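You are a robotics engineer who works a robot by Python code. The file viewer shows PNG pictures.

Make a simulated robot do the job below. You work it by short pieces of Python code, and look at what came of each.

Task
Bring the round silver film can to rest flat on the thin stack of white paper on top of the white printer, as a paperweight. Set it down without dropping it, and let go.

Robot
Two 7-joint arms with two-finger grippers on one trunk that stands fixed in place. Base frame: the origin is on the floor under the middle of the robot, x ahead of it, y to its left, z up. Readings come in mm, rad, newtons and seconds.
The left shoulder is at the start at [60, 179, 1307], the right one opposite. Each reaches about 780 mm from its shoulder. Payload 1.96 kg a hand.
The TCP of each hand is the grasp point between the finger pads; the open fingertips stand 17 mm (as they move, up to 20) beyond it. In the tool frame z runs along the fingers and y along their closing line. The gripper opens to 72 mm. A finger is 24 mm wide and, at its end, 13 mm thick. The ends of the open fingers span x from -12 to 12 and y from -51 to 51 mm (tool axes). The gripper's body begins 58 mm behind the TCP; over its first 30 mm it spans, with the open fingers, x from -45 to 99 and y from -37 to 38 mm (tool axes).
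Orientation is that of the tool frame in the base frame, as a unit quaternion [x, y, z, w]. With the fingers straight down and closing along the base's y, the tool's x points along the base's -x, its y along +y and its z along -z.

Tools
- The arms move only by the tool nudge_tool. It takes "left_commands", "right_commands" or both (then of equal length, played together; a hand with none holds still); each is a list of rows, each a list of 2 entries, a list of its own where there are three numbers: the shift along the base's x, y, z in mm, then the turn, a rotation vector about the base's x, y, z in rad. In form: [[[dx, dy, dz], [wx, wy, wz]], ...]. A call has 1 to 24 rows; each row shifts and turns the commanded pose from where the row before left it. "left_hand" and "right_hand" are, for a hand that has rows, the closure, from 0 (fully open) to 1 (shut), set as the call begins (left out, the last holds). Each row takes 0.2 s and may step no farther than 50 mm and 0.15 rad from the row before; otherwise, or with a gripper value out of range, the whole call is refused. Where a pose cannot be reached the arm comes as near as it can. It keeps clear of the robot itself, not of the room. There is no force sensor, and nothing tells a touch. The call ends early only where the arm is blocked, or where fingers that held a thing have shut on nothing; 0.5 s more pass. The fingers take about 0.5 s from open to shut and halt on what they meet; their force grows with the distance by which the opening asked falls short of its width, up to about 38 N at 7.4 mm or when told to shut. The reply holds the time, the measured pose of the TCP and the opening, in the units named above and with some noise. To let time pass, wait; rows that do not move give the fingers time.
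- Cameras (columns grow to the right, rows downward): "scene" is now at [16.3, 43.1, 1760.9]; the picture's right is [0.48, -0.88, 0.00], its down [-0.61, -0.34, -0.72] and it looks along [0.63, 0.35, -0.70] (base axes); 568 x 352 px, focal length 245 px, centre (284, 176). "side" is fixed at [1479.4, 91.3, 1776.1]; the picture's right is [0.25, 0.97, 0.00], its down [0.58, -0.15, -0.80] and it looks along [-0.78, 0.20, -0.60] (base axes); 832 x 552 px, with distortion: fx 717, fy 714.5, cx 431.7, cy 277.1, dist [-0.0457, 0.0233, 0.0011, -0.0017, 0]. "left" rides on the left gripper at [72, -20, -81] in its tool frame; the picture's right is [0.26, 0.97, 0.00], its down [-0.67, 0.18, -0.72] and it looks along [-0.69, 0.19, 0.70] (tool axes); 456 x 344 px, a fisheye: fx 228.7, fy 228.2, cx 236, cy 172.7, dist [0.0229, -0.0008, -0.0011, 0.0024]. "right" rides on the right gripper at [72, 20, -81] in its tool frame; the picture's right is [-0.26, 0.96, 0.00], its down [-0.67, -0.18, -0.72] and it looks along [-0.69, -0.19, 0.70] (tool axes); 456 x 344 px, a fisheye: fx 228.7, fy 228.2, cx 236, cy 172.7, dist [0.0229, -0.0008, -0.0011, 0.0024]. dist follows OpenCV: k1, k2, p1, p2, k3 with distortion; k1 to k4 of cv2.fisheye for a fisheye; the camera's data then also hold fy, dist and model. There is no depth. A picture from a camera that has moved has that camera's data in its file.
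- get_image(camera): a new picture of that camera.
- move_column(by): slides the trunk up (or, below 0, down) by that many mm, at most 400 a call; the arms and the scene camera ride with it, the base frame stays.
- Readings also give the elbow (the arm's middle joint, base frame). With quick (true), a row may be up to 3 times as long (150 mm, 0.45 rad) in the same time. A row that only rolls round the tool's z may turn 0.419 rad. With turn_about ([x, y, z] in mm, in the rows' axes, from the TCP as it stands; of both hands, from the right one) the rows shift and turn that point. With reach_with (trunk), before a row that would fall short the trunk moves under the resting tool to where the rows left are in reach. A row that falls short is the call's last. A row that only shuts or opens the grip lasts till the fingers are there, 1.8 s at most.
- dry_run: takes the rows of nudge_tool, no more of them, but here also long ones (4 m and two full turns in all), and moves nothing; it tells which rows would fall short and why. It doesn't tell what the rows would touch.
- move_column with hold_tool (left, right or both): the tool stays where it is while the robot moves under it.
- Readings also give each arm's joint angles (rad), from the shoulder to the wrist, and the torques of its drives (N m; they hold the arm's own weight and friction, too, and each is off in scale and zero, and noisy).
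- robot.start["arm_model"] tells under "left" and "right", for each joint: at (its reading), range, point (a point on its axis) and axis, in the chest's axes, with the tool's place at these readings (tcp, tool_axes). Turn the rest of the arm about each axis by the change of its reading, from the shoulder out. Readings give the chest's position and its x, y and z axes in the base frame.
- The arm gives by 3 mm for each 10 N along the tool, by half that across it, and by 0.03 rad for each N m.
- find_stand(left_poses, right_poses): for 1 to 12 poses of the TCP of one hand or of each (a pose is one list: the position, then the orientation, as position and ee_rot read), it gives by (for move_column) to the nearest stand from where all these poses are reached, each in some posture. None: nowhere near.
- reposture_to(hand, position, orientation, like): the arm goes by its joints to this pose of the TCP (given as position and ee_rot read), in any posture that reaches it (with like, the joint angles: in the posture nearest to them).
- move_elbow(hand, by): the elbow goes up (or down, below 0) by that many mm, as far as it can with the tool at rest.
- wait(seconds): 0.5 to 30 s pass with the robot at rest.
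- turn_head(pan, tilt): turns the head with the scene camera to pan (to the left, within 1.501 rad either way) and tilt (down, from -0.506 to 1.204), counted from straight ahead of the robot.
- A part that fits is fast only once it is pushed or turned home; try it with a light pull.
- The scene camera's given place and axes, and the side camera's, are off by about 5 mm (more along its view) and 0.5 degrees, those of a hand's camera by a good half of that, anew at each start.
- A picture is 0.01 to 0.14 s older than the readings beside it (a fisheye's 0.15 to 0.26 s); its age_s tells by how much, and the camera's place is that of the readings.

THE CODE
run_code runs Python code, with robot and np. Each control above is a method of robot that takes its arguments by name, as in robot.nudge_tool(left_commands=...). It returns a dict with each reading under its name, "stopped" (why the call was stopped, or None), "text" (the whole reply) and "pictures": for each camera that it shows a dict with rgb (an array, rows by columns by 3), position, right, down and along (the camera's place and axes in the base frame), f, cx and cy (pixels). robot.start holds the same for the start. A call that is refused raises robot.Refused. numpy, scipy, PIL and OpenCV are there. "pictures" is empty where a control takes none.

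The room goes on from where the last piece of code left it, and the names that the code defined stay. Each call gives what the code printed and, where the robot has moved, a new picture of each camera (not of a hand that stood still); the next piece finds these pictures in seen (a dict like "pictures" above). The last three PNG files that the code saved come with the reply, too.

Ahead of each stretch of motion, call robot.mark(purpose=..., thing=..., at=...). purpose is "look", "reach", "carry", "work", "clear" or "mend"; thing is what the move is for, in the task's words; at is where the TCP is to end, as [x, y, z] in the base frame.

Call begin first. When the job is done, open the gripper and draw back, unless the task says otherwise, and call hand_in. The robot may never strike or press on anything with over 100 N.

Request:
begin()

```text
The code runs in /workdir/runs/start0.
time: 0.0
left_position: [290.1, 436.9, 1138.1]
left_ee_rot: [0.0, 1.0, -0.001, -0.001]
left_grip_width: 72.2
left_joint angles: [0.798, 0.337, -0.051, 2.133, 0.026, 0.672, -0.866]
left_joint torques: [0.26, -9.73, -0.17, -4.53, -0.03, -0.03, 0.01]
left_elbow: [145.0, 270.3, 1552.7]
right_position: [401.2, 17.0, 1209.1]
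right_ee_rot: [0.0, 1.0, 0.0, -0.001]
right_grip_width: 71.8
right_joint angles: [-0.716, 0.323, -0.23, 1.88, 0.091, 0.949, 0.443]
right_joint torques: [0.04, -8.1, -0.8, -5.1, 0.03, -0.07, 0.03]
right_elbow: [155.9, -108.3, 1557.1]
trunk travel left (down, up): [-852.0, 138.0]
chest position: [1.0, 1.6, 1307.4]
chest axes: [[1.0, 0.0, -0.0013], [0.0, 1.0, -0.0013], [0.0013, 0.0013, 1.0]]
head pan, tilt: [0.504, 0.768]
at 0 s; pictures: scene, right, left, side
```

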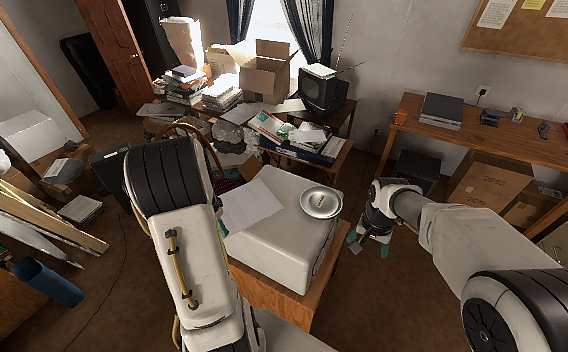

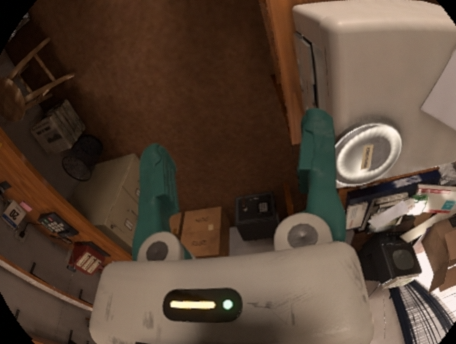

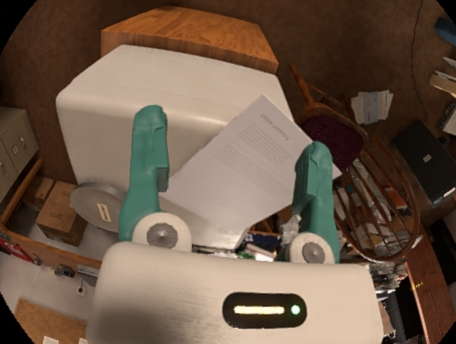

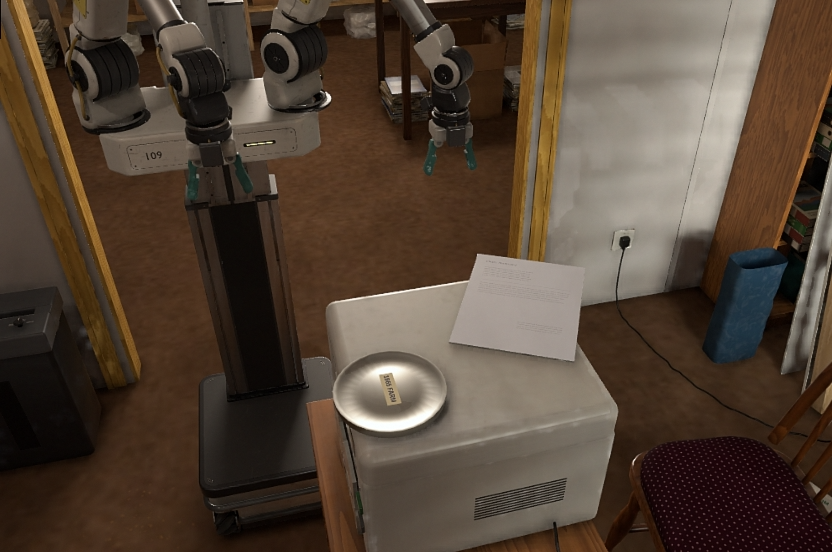

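```python
from PIL import Image
import cv2
S=robot.start
P=S['pictures']
for k,v in P.items():
    print(k,{a:b for a,b in v.items() if a!='rgb'})
print(S['arm_model'])
print(S.keys())
def crop(pic,box,s,name):
    im=Image.fromarray(np.asarray(pic['rgb']).astype(np.uint8)).crop(box)
    im=im.resize((im.width*s,im.height*s),Image.BICUBIC); im.save(name)
crop(P['side'],(300,230,640,552),3,'a.png')
crop(P['scene'],(200,140,400,330),5,'b.png')
crop(P['right'],(256,0,456,220),5,'c.png')
```

```text
scene {'position': array([  16.3,   43.1, 1760.9]), 'right': array([ 4.828e-01, -8.758e-01,  5.000e-04]), 'down': array([-0.6097, -0.3365, -0.7176]), 'along': array([ 0.6286,  0.3461, -0.6964]), 'f': 244.8, 'cx': 284.0, 'cy': 176.0, 'age_s': 0.094}
right {'position': array([ 330.5,   35. , 1289. ]), 'right': array([ 2.614e-01,  9.652e-01, -2.000e-04]), 'down': array([ 0.6756, -0.1829,  0.7142]), 'along': array([ 0.6893, -0.1869, -0.6999]), 'f': 228.7, 'cx': 236.0, 'cy': 172.7, 'fy': 228.2, 'dist': array([ 0.0229, -0.0008, -0.0011,  0.0024]), 'model': 'fisheye', 'age_s': 0.237}
left {'position': array([ 218.5,  416.1, 1218. ]), 'right': array([-2.615e-01,  9.652e-01, -1.000e-04]), 'down': array([0.6756, 0.1831, 0.7142]), 'along': array([ 0.6894,  0.1866, -0.7   ]), 'f': 228.7, 'cx': 236.0, 'cy': 172.7, 'fy': 228.2, 'dist': array([ 0.0229, -0.0008, -0.0011,  0.0024]), 'model': 'fisheye', 'age_s': 0.186}
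side {'position': array([1479.4,   91.3, 1776.1]), 'right': array([0.2517, 0.9678, 0.    ]), 'down': array([ 0.5766, -0.1499, -0.8032]), 'along': array([-0.7773,  0.2021, -0.5958]), 'f': 717.0, 'cx': 431.7, 'cy': 277.1, 'fy': 714.5, 'dist': array([-0.0457,  0.0233,  0.0011, -0.0017,  0.    ]), 'model': 'radial', 'age_s': 0.067}
{'left': {'at': [0.79692, 0.3372, -0.05027, 2.13349, 0.0267, 0.67108, -0.86516], 'range': [[-2.25147, 2.25147], [-0.31416, 2.70526], [-2.56563, 2.56563], [0.03491, 2.56563], [-2.86234, 2.86234], [-2.00713, 0.95993], [-3.00197, 3.00197]], 'point': [[58.5, 177.0, -99.3], [58.4, 176.9, 0.7], [77.0, 196.0, 77.2], [142.0, 265.0, 244.2], [200.7, 332.5, 187.4], [286.8, 433.5, 21.0], [286.9, 433.6, -49.0]], 'axis': [[-0.0013, -0.0013, 1.0], [-0.7152, 0.6989, 0.0], [-0.2301, -0.2355, -0.9442], [-0.7475, 0.6641, 0.0165], [-0.4043, -0.4746, 0.7818], [-0.7613, 0.6484, -0.0001], [-0.0014, -0.0015, 1.0]], 'slides': [False, False, False, False, False, False, False], 'tcp': [287.1, 433.8, -167.0], 'tool_axes': [[-1.0, -0.0002, -0.0014], [-0.0002, 1.0, 0.0015], [0.0014, 0.0015, -1.0]]}, 'right': {'at': [-0.71558, 0.32341, -0.23126, 1.87937, 0.09076, 0.94859, 0.44314], 'range': [[-2.25147, 2.25147], [-0.31416, 2.70526], [-2.56563, 2.56563], [0.03491, 2.56563], [-2.86234, 2.86234], [-2.00713, 0.95993], [-3.00197, 3.00197]], 'point': [[58.5, -180.1, -99.8], [58.4, -180.2, 0.2], [77.7, -163.4, 77.1], [152.1, -109.3, 245.7], [242.4, -62.9, 215.5], [398.9, 11.5, 91.7], [398.9, 11.6, 21.7]], 'axis': [[0.0013, 0.0013, -1.0], [-0.656, 0.7547, 0.0001], [0.2387, 0.2073, 0.9487], [-0.4745, 0.8773, -0.0723], [0.7348, 0.3495, -0.5814], [-0.4286, 0.9035, 0.0014], [0.001, 0.002, -1.0]], 'slides': [False, False, False, False, False, False, False], 'tcp': [399.0, 11.9, -96.3], 'tool_axes':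 [[-1.0, 0.0003, -0.001], [0.0002, 1.0, 0.002], [0.001, 0.002, -1.0]]}}
dict_keys(['stopped', 'text', 'time', 'left_position', 'left_ee_rot', 'left_grip_width', 'left_joint angles', 'left_joint torques', 'left_elbow', 'right_position', 'right_ee_rot', 'right_grip_width', 'right_joint angles', 'right_joint torques', 'right_elbow', 'trunk travel left (down, up)', 'chest position', 'chest axes', 'head pan, tilt', 'pictures', 'arm_model'])
at 0 s; pictures: a.png, b.png, c.png
```

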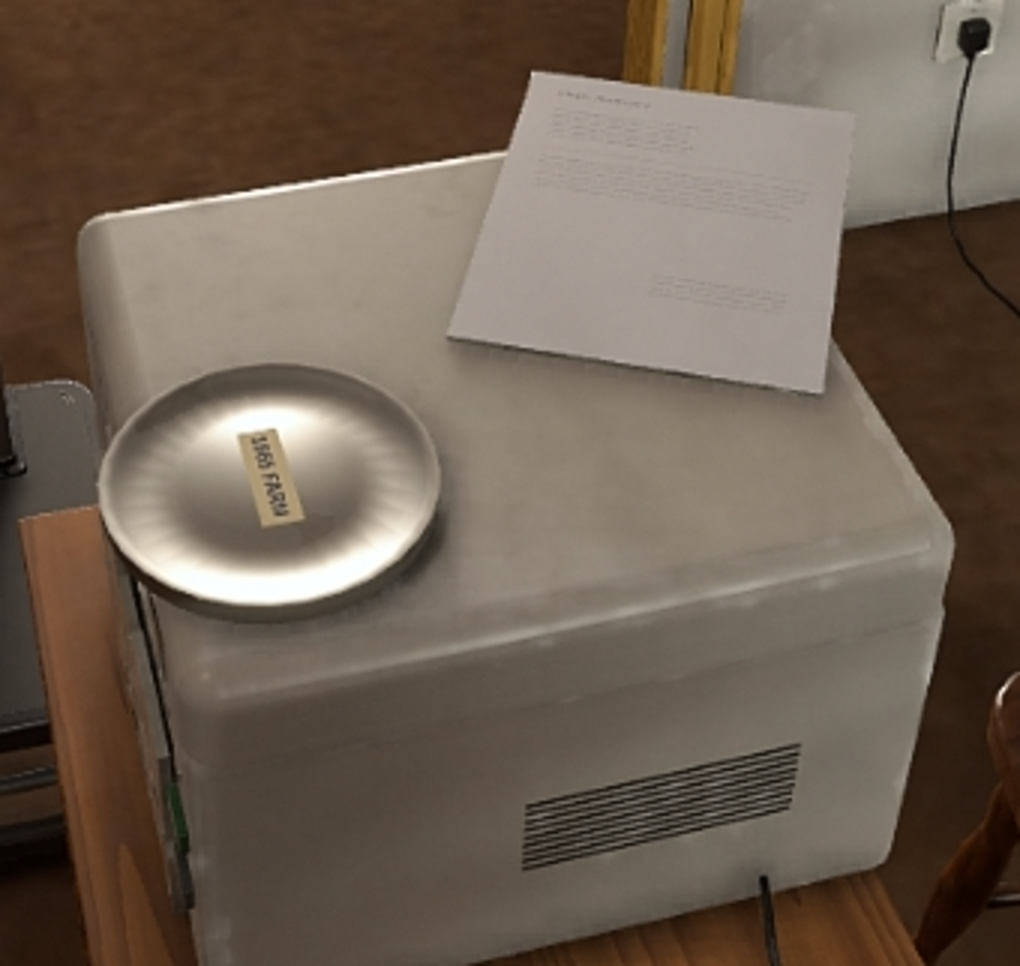

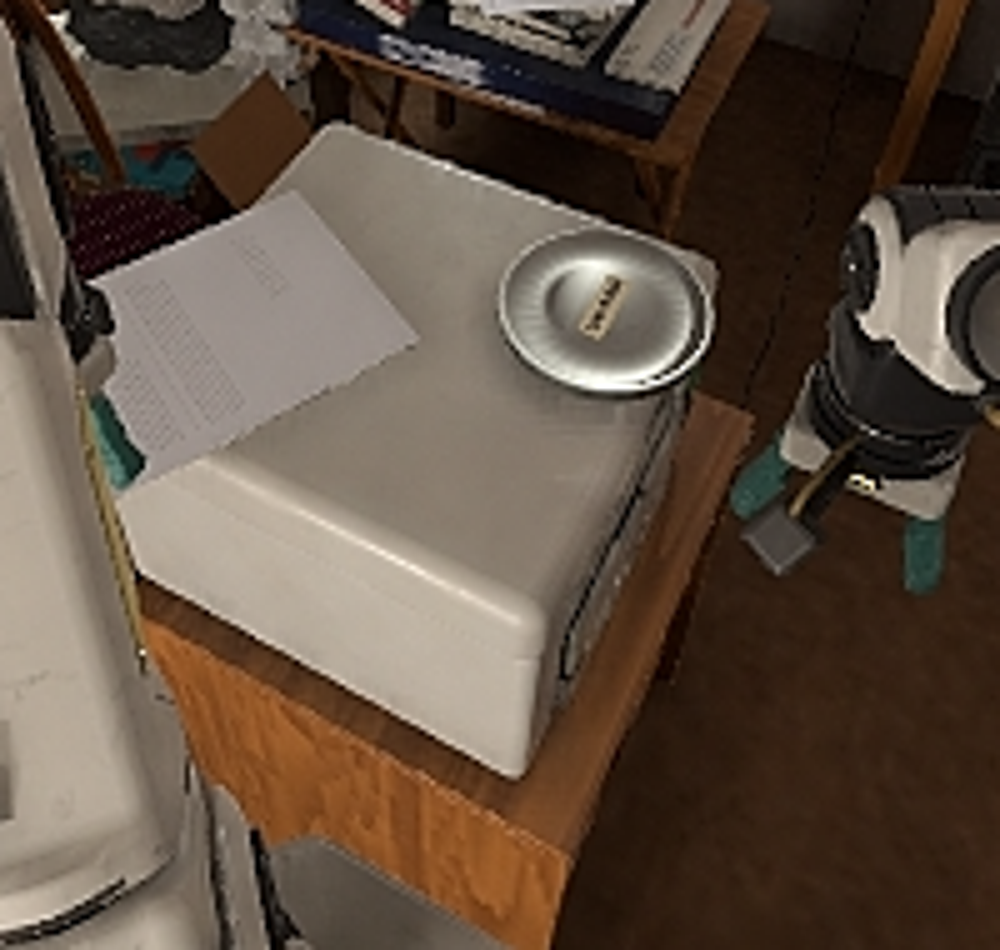

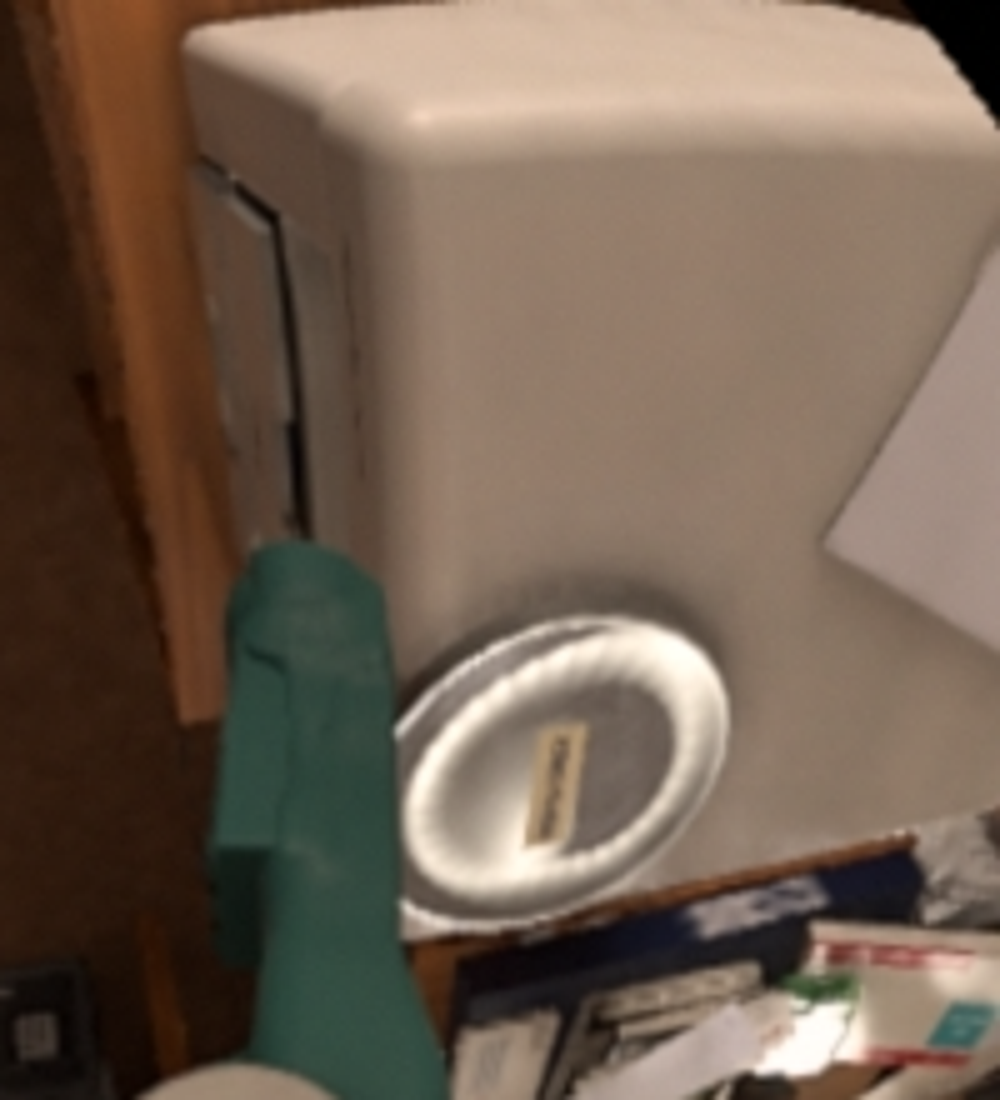

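```python
def Kd(p):
    K=np.array([[p['f'],0,p['cx']],[0,p.get('fy',p['f']),p['cy']],[0,0,1.]])
    return K,np.array(p.get('dist',np.zeros(5)),float)
def Rm(p):
    R=np.array([p['right'],p['down'],p['along']],float).T
    u,_,vt=np.linalg.svd(R); return u@vt
def ray(p,uv):
    K,d=Kd(p); uv=np.array(uv,float).reshape(-1,1,2)
    if p.get('model')=='fisheye': n=cv2.fisheye.undistortPoints(uv,K,d)
    else: n=cv2.undistortPoints(uv,K,d)
    n=n.reshape(-1,2); v=np.c_[n,np.ones(len(n))]@Rm(p).T
    v/=np.linalg.norm(v,axis=1)[:,None]
    return v if len(v)>1 else v[0]
def proj(p,X):
    K,d=Kd(p); X=np.array(X,float).reshape(-1,3); c=(X-p['position'])@Rm(p)
    if p.get('model')=='fisheye':
        r=np.hypot(c[:,0],c[:,1]); th=np.arctan2(r,c[:,2]); td=th*(1+d[0]*th**2+d[1]*th**4+d[2]*th**6+d[3]*th**8)
        uv=np.c_[K[0,0]*td*c[:,0]/r+K[0,2],K[1,1]*td*c[:,1]/r+K[1,2]]
    else:
        uv=cv2.projectPoints(c,np.zeros(3),np.zeros(3),K,d)[0].reshape(-1,2)
    return uv if len(uv)>1 else uv[0]
def tri(obs):
    A=np.zeros((3,3));b=np.zeros(3)
    for p,uv in obs:
        v=ray(p,uv);M=np.eye(3)-np.outer(v,v);A+=M;b+=M@p['position']
    X=np.linalg.solve(A,b)
    return X.round(1),[np.round(proj(p,X)-uv,1) for p,uv in obs]
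def onz(p,uv,z):
    v=np.atleast_2d(ray(p,uv));t=(z-p['position'][2])/v[:,2]
    X=p['position']+v*t[:,None]
    return X if len(X)>1 else X[0]
def cp(box,s,uv): return (box[0]+(uv[0]+.5)/s-.5, box[1]+(uv[1]+.5)/s-.5)
A=lambda u,v:cp((300,230),3,(u,v)); B=lambda u,v:cp((200,140),5,(u,v)); C=lambda u,v:cp((256,0),5,(u,v))
sd,sc,rt,lf=P['side'],P['scene'],P['right'],P['left']
print('label',tri([(sd,A(271,477)),(sc,B(603,306)),(rt,C(555,784))]))
print('paper c1',tri([(sd,A(447,336)),(sc,B(418,340)),(rt,C(825,544))]))
print('paper c2',tri([(sd,A(823,392)),(sc,B(296,189))]))
crop(P['left'],(40,0,360,270),4,'a.png')
crop(P['side'],(320,335,470,465),8,'b.png')
crop(P['scene'],(290,175,355,235),16,'c.png')
```

```text
label (array([682.7, 231.3, 957.1]), [array([0.6, 0. ]), array([0.5, 0.3]), array([0.7, 0. ])])
paper c1 (array([584.5, 356.5, 945. ]), [array([ 1.1, -0.4]), array([0.7, 0. ]), array([ 0.2, -0.7])])
paper c2 (array([684.8, 546.7, 946.4]), [array([ 0.6, -0.4]), array([0.2, 0.2])])
at 0 s; pictures: a.png, b.png, c.png
```

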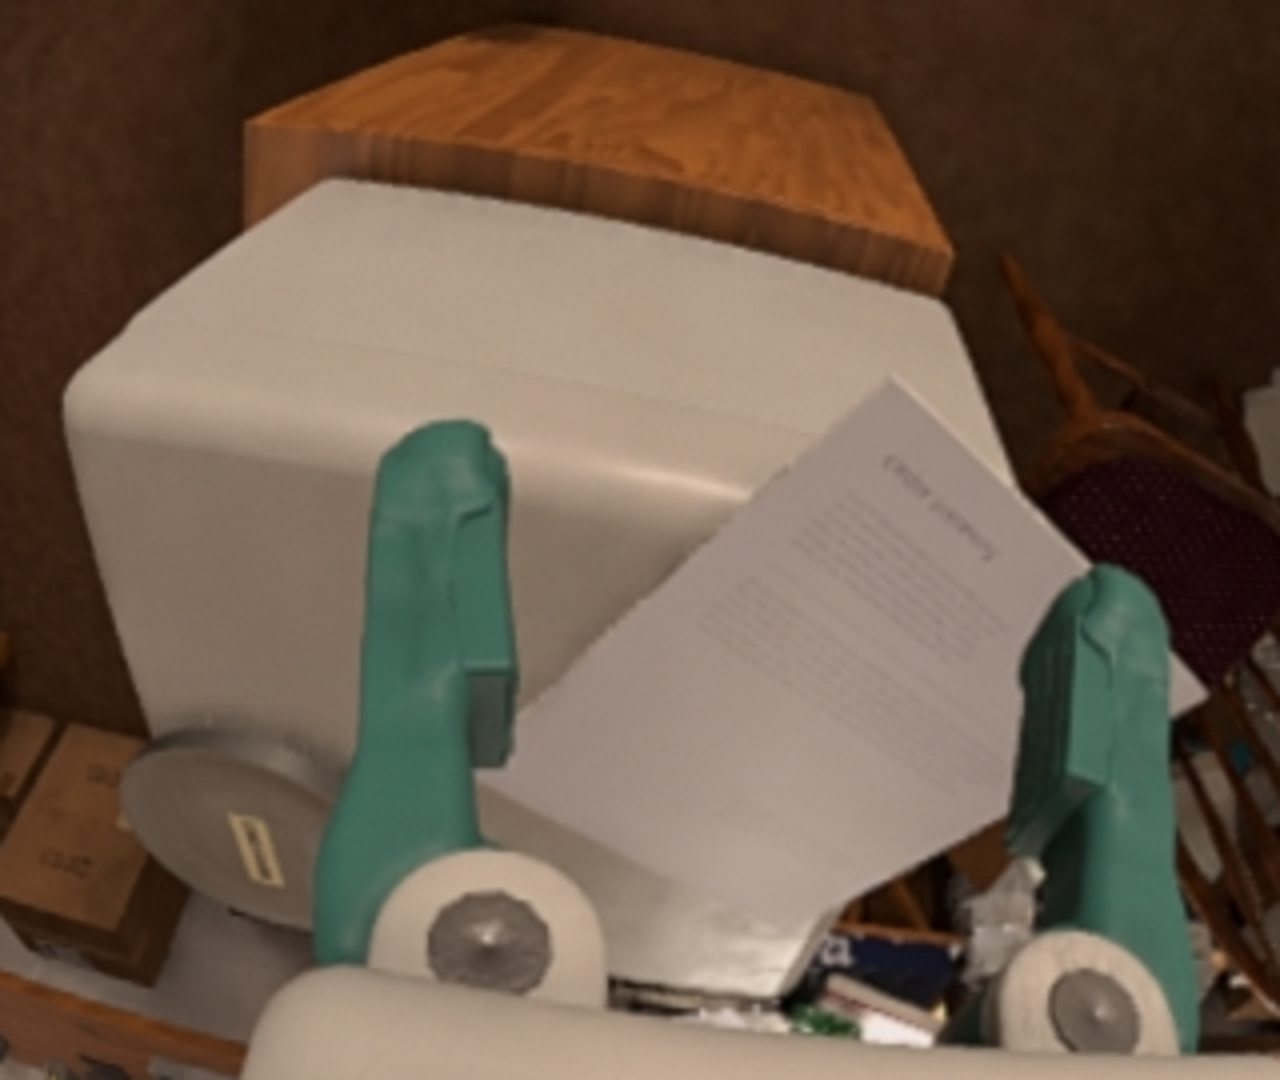

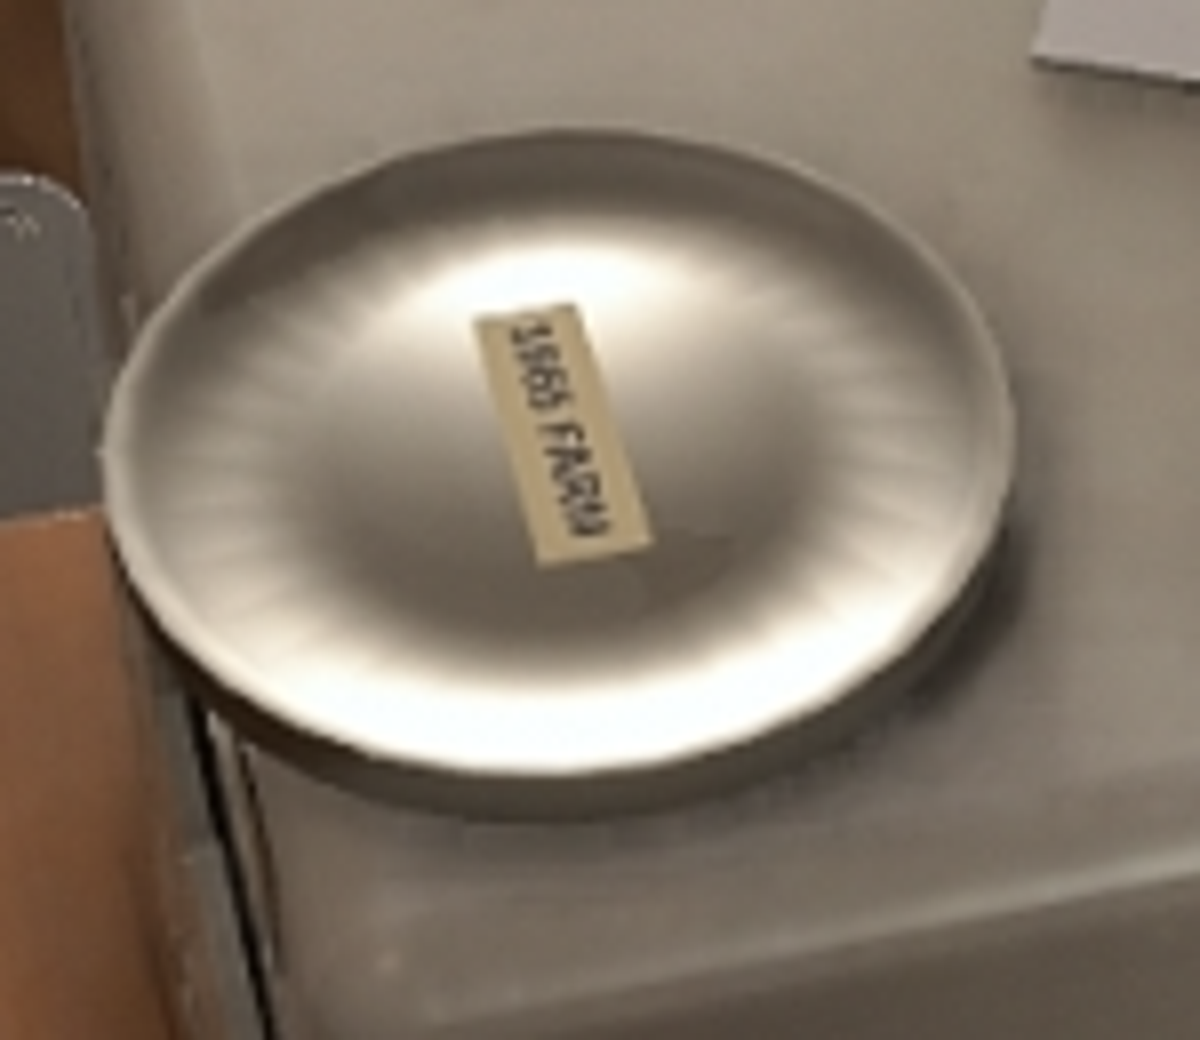

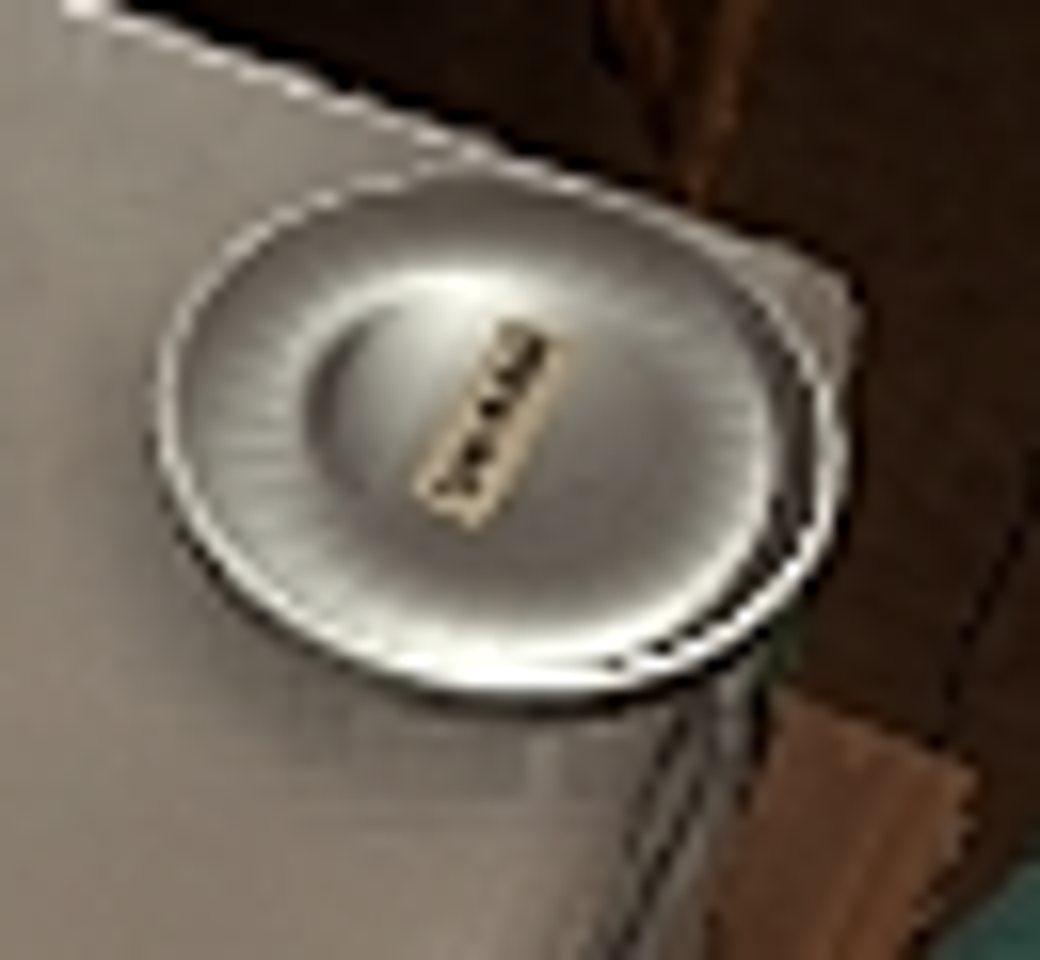

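```python
D=lambda u,v:cp((40,0),4,(u,v))
E=lambda u,v:cp((320,335),8,(u,v)); F=lambda u,v:cp((290,175),16,(u,v))
print('paper c3',tri([(sd,A(532,72)),(lf,D(892,379))]))
print('paper c4',tri([(sd,A(854,113)),(lf,D(1209,697))]))
print('label',tri([(sd,E(562,434)),(sc,F(495,423)),(rt,C(555,784)),(lf,D(256,850))]))
print('label corners',tri([(sd,E(473,317)),(sc,F(477,529)),(rt,C(540,727)),(lf,D(227,812))]))
print('label corners',tri([(sd,E(652,544)),(sc,F(510,314)),(rt,C(571,838)),(lf,D(284,886))]))
rim=[E(*q) for q in [(103,460),(150,350),(300,200),(560,125),(800,165),(950,270),(1016,430),(970,590),(800,718),(540,775),(300,725),(160,620)]]
X=onz(sd,rim,957)
def fitc(X):
    a=np.c_[2*X[:,:2],np.ones(len(X))];s=np.linalg.lstsq(a,(X[:,:2]**2).sum(1),rcond=None)[0]
    r=np.sqrt(s[2]+s[0]**2+s[1]**2);return s[:2].round(1),round(r,1),(np.linalg.norm(X[:,:2]-s[:2],axis=1)-r).round(1)
print(fitc(X))
def ortho(p,z,name,x0=300,x1=900,y0=50,y1=750,s=1.5):
    W=int((y1-y0)*s);H=int((x1-x0)*s)
    yy,xx=np.meshgrid(y1-np.arange(W)/s,x1-np.arange(H)/s)
    uv=proj(p,np.c_[xx.ravel(),yy.ravel(),np.full(xx.size,z)]).astype(np.float32).reshape(H,W,2)
    im=cv2.remap(np.asarray(p['rgb']).astype(np.uint8),uv[...,0],uv[...,1],cv2.INTER_CUBIC)
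    ov=im.copy()
    for x in range(int(np.ceil(x0/50)*50),int(x1)+1,50):
        r=int((x1-x)*s);cv2.line(ov,(0,r),(W,r),(0,255,255),1);cv2.putText(im,str(x),(2,r-2),0,.5,(255,255,0),1);cv2.putText(ov,str(x),(2,r-2),0,.5,(255,255,0),1)
    for y in range(int(np.ceil(y0/50)*50),int(y1)+1,50):
        c=int((y1-y)*s);cv2.line(ov,(c,0),(c,H),(0,255,255),1);cv2.putText(im,str(y),(c+2,14),0,.5,(255,255,0),1);cv2.putText(ov,str(y),(c+2,14),0,.5,(255,255,0),1)
    im=cv2.addWeighted(im,.7,ov,.3,0)
    Image.fromarray(im).save(name)
ortho(sd,943,'a.png');ortho(sc,943,'b.png');ortho(lf,943,'c.png')
```

```text
paper c3 (array([337.9, 484.1, 943.2]), [array([ 0.2, -0.1]), array([-0.3, -0.2])])
paper c4 (array([439. , 676.3, 945.1]), [array([ 0.3, -0.3]), array([-0.4, -0.3])])
label (array([681.4, 229.3, 957.7]), [array([-0.6, -0.7]), array([0.6, 0.5]), array([ 0.1, -0.1]), array([1.4, 0.7])])
label corners (array([645.7, 218.5, 958.4]), [array([-0.6, -0.5]), array([0.8, 0.5]), array([ 0.7, -0.3]), array([1.3, 0.7])])
label corners (array([716.6, 240.7, 959.2]), [array([ 0. , -0.8]), array([0.4, 0.6]), array([-0.5,  0. ]), array([1.2, 1.1])])
(array([682.1, 230.7]), np.float64(89.5), array([ 1.6, -1.8, -0.9,  0.6,  0.4, -0.2, -0.2,  0.8, -0.8, -0.6,  0. ,
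        0.9]))
at 0 s; pictures: a.png, b.png, c.png
```

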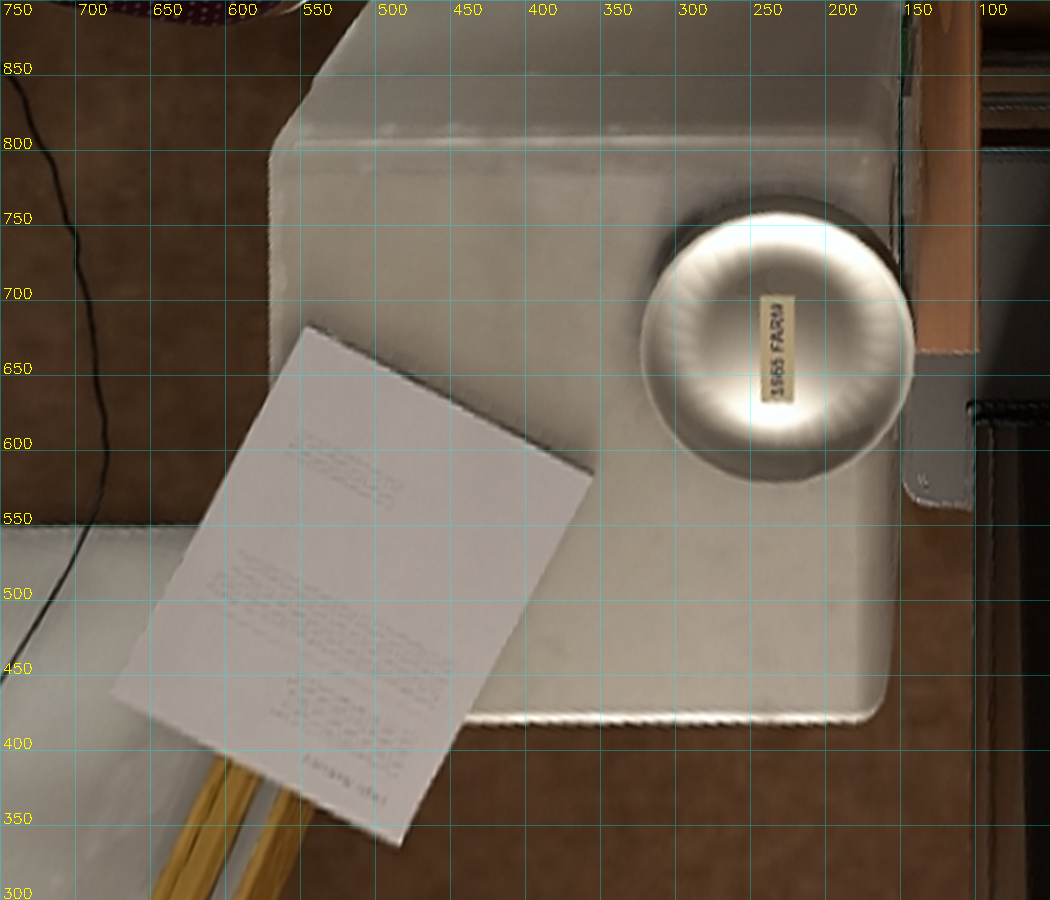

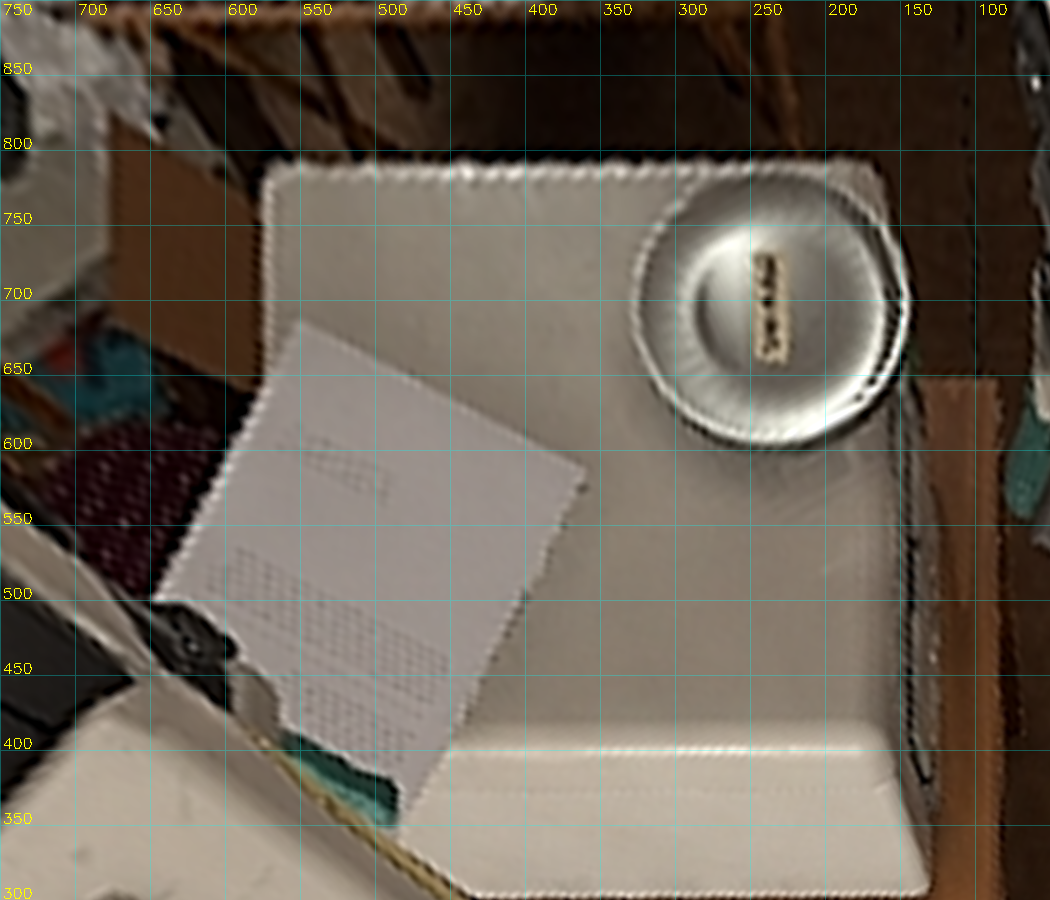

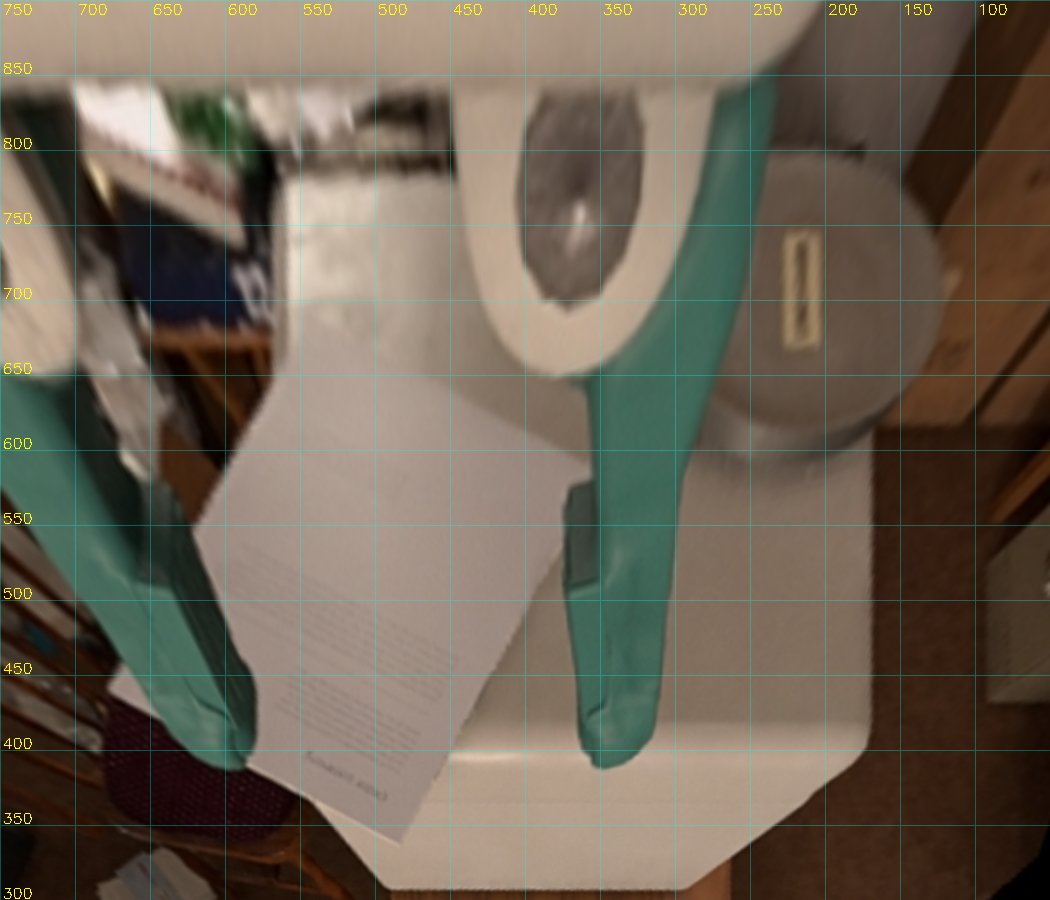

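```python
def avg(cam,n=8):
    ps=[robot.get_image(camera=cam)['pictures'][cam] for _ in range(n)]
    p=dict(ps[-1]); p['rgb']=np.mean([q['rgb'] for q in ps],0)
    for k in ('position','right','down','along'): p[k]=np.mean([q[k] for q in ps],0)
    return p
sd,sc,rt,lf=[avg(c) for c in ('side','scene','right','left')]
def crop(pic,box,s,name,g=1.0):
    a=np.asarray(pic['rgb']).astype(np.float32)[box[1]:box[3],box[0]:box[2]]
    a=cv2.resize(a,None,fx=s,fy=s,interpolation=cv2.INTER_CUBIC).clip(0,255)
    a=255*(a/255)**g
    Image.fromarray(a.astype(np.uint8)).save(name)
crop(rt,(110,90,370,280),5,'a.png',.7)
crop(lf,(100,90,360,280),5,'b.png',.7)
crop(sc,(280,180,360,310),9,'c.png',.8)
```

```text
at 0 s; pictures: a.png, b.png, c.png
```

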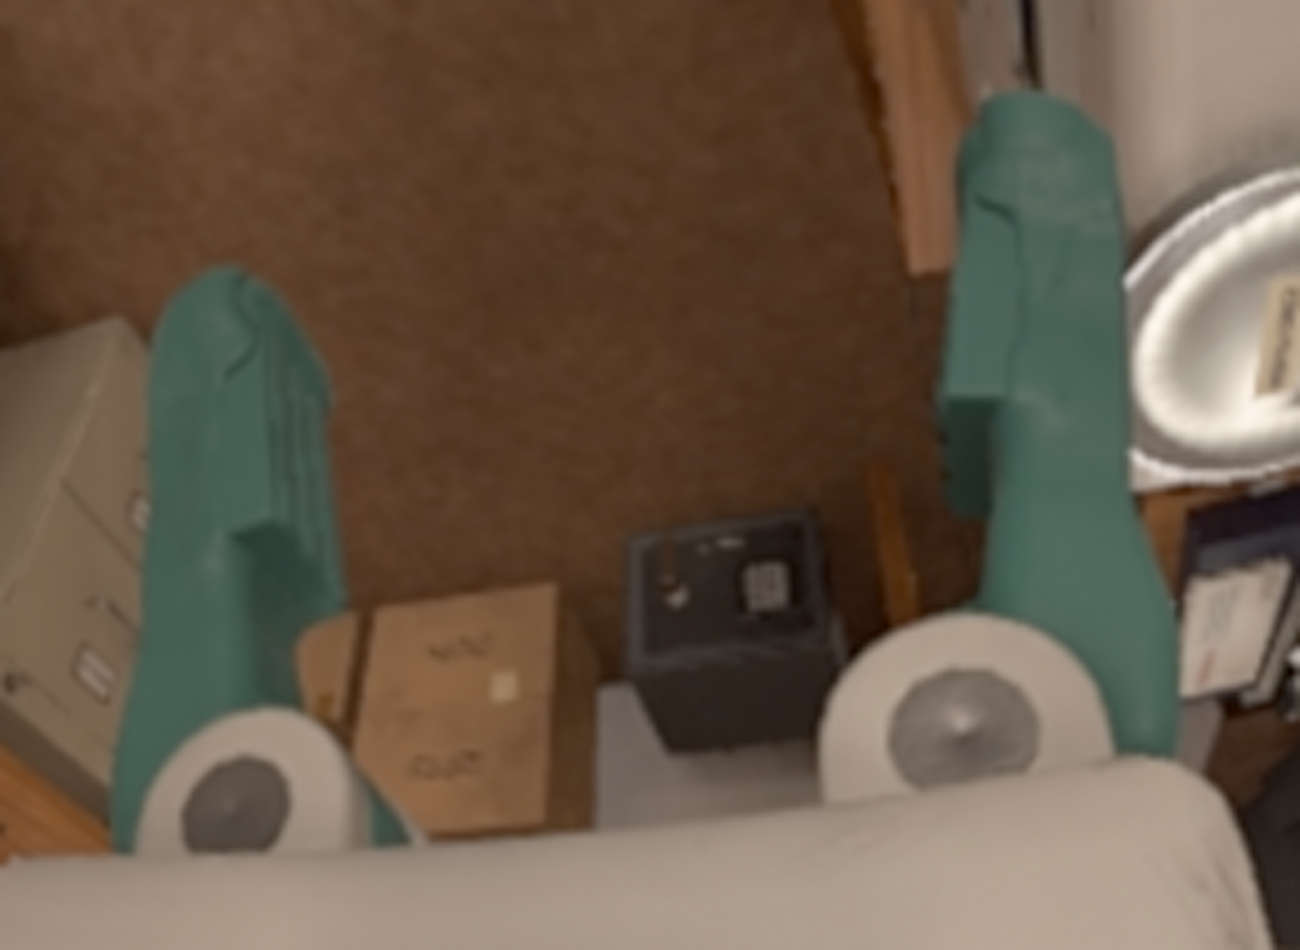

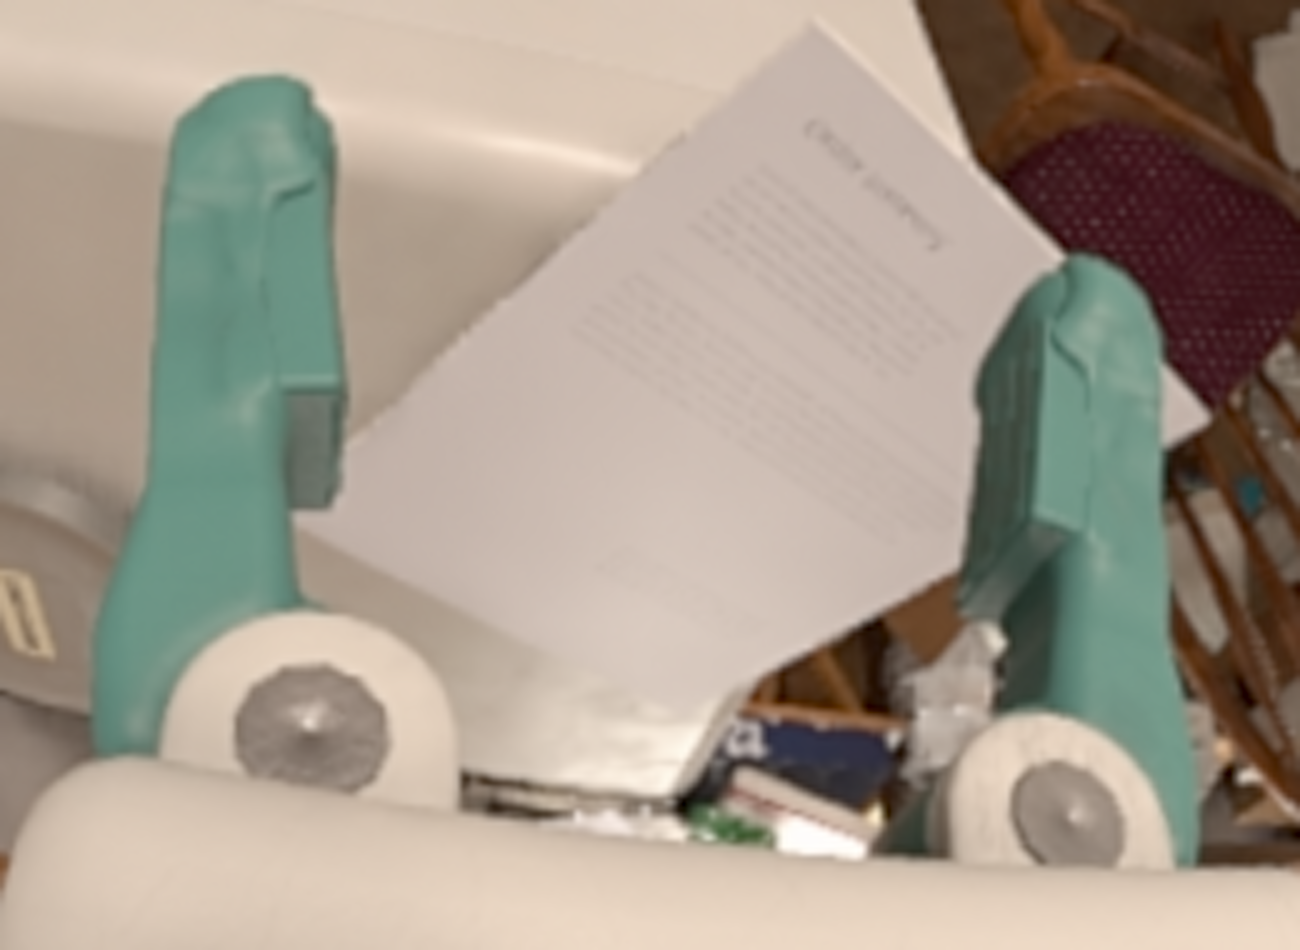

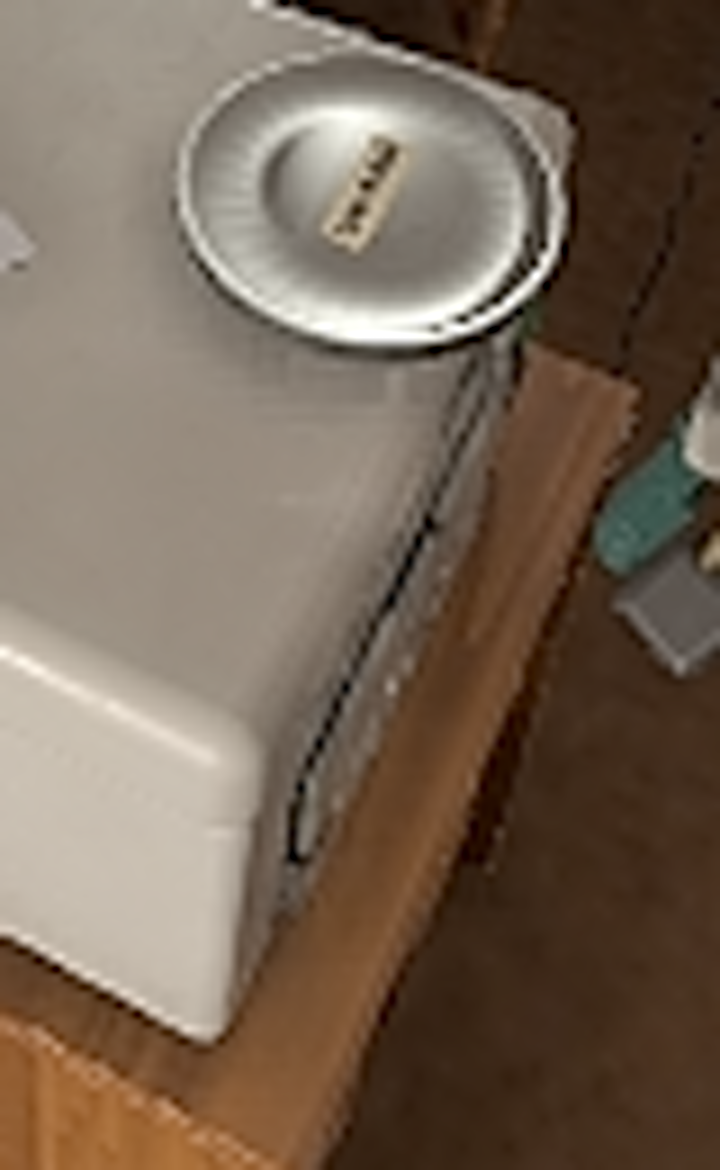

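```python
from scipy.spatial.transform import Rotation as Ro
def totool(p,pos,q):
    R=Ro.from_quat(q).as_matrix();t=dict(p)
    t['position']=R.T@(p['position']-np.array(pos))
    for k in('right','down','along'):t[k]=R.T@p[k]
    return t
rtT=totool(rt,S['right_position'],S['right_ee_rot']);lfT=totool(lf,S['left_position'],S['left_ee_rot'])
print(rtT['position'],lfT['position'])
G=lambda u,v:cp((110,90),5,(u,v));H=lambda u,v:cp((100,90),5,(u,v))
for n,a,b in [('hub-',(235,805),(311,730)),('hub+',(964,735),(1068,817)),('padbase- near',(274,520),(338,385)),('padbase+ near',(948,396),(1035,516)),('padbase- far',(342,612),(333,507)),('padbase+ far',(953,516),(963,608)),('tip-',(240,268),(303,82)),('tip+',(995,98),(1070,258)),('notch-',(255,335),(315,185)),('notch+',(977,200),(1055,320))]:
    print(n,tri([(rtT,G(*a)),(lfT,H(*b))]))
crop(rt,(270,0,390,130),9,'a.png',.8)
crop(sd,(300,280,420,552),4,'b.png',.7)
crop(sd,(400,90,500,190),9,'c.png',.7)
```

```text
[ 70.85965844  18.         -79.75844034] [ 71.75961488 -20.95961488 -79.71488077]
hub- (array([  9.7, -26.7, -48.4]), [array([0. , 0.6]), array([ 0.1, -0.7])])
hub+ (array([ 12.7,  21.3, -50.3]), [array([-0.1, -0.5]), array([-0. ,  0.4])])
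padbase- near (array([  8.2, -30.7, -19.9]), [array([-0.3, -1.4]), array([-0.3,  1.6])])
padbase+ near (array([ 11.4,  25.1, -23.1]), [array([-0.2, -1. ]), array([-0.2,  0.9])])
padbase- far (array([ -4.9, -30.3, -21. ]), [array([-0.1, -0.7]), array([-0.1,  0.8])])
padbase+ far (array([ -1.4,  24.6, -23.8]), [array([-0.2, -1.3]), array([-0.2,  1.1])])
tip- (array([ 11.1, -42.8,  15.9]), [array([-0.5, -1.7]), array([-0.3,  2. ])])
tip+ (array([13.1, 37.3, 12.4]), [array([-0.4, -1.8]), array([-0.4,  1.6])])
notch- (array([  9.2, -38.2,   4. ]), [array([0. , 0.1]), array([ 0. , -0.1])])
notch+ (array([12.6, 32.1, -0.3]), [array([-1.2, -4.3]), array([-0.6,  3.9])])
at 0 s; pictures: a.png, b.png, c.png
```

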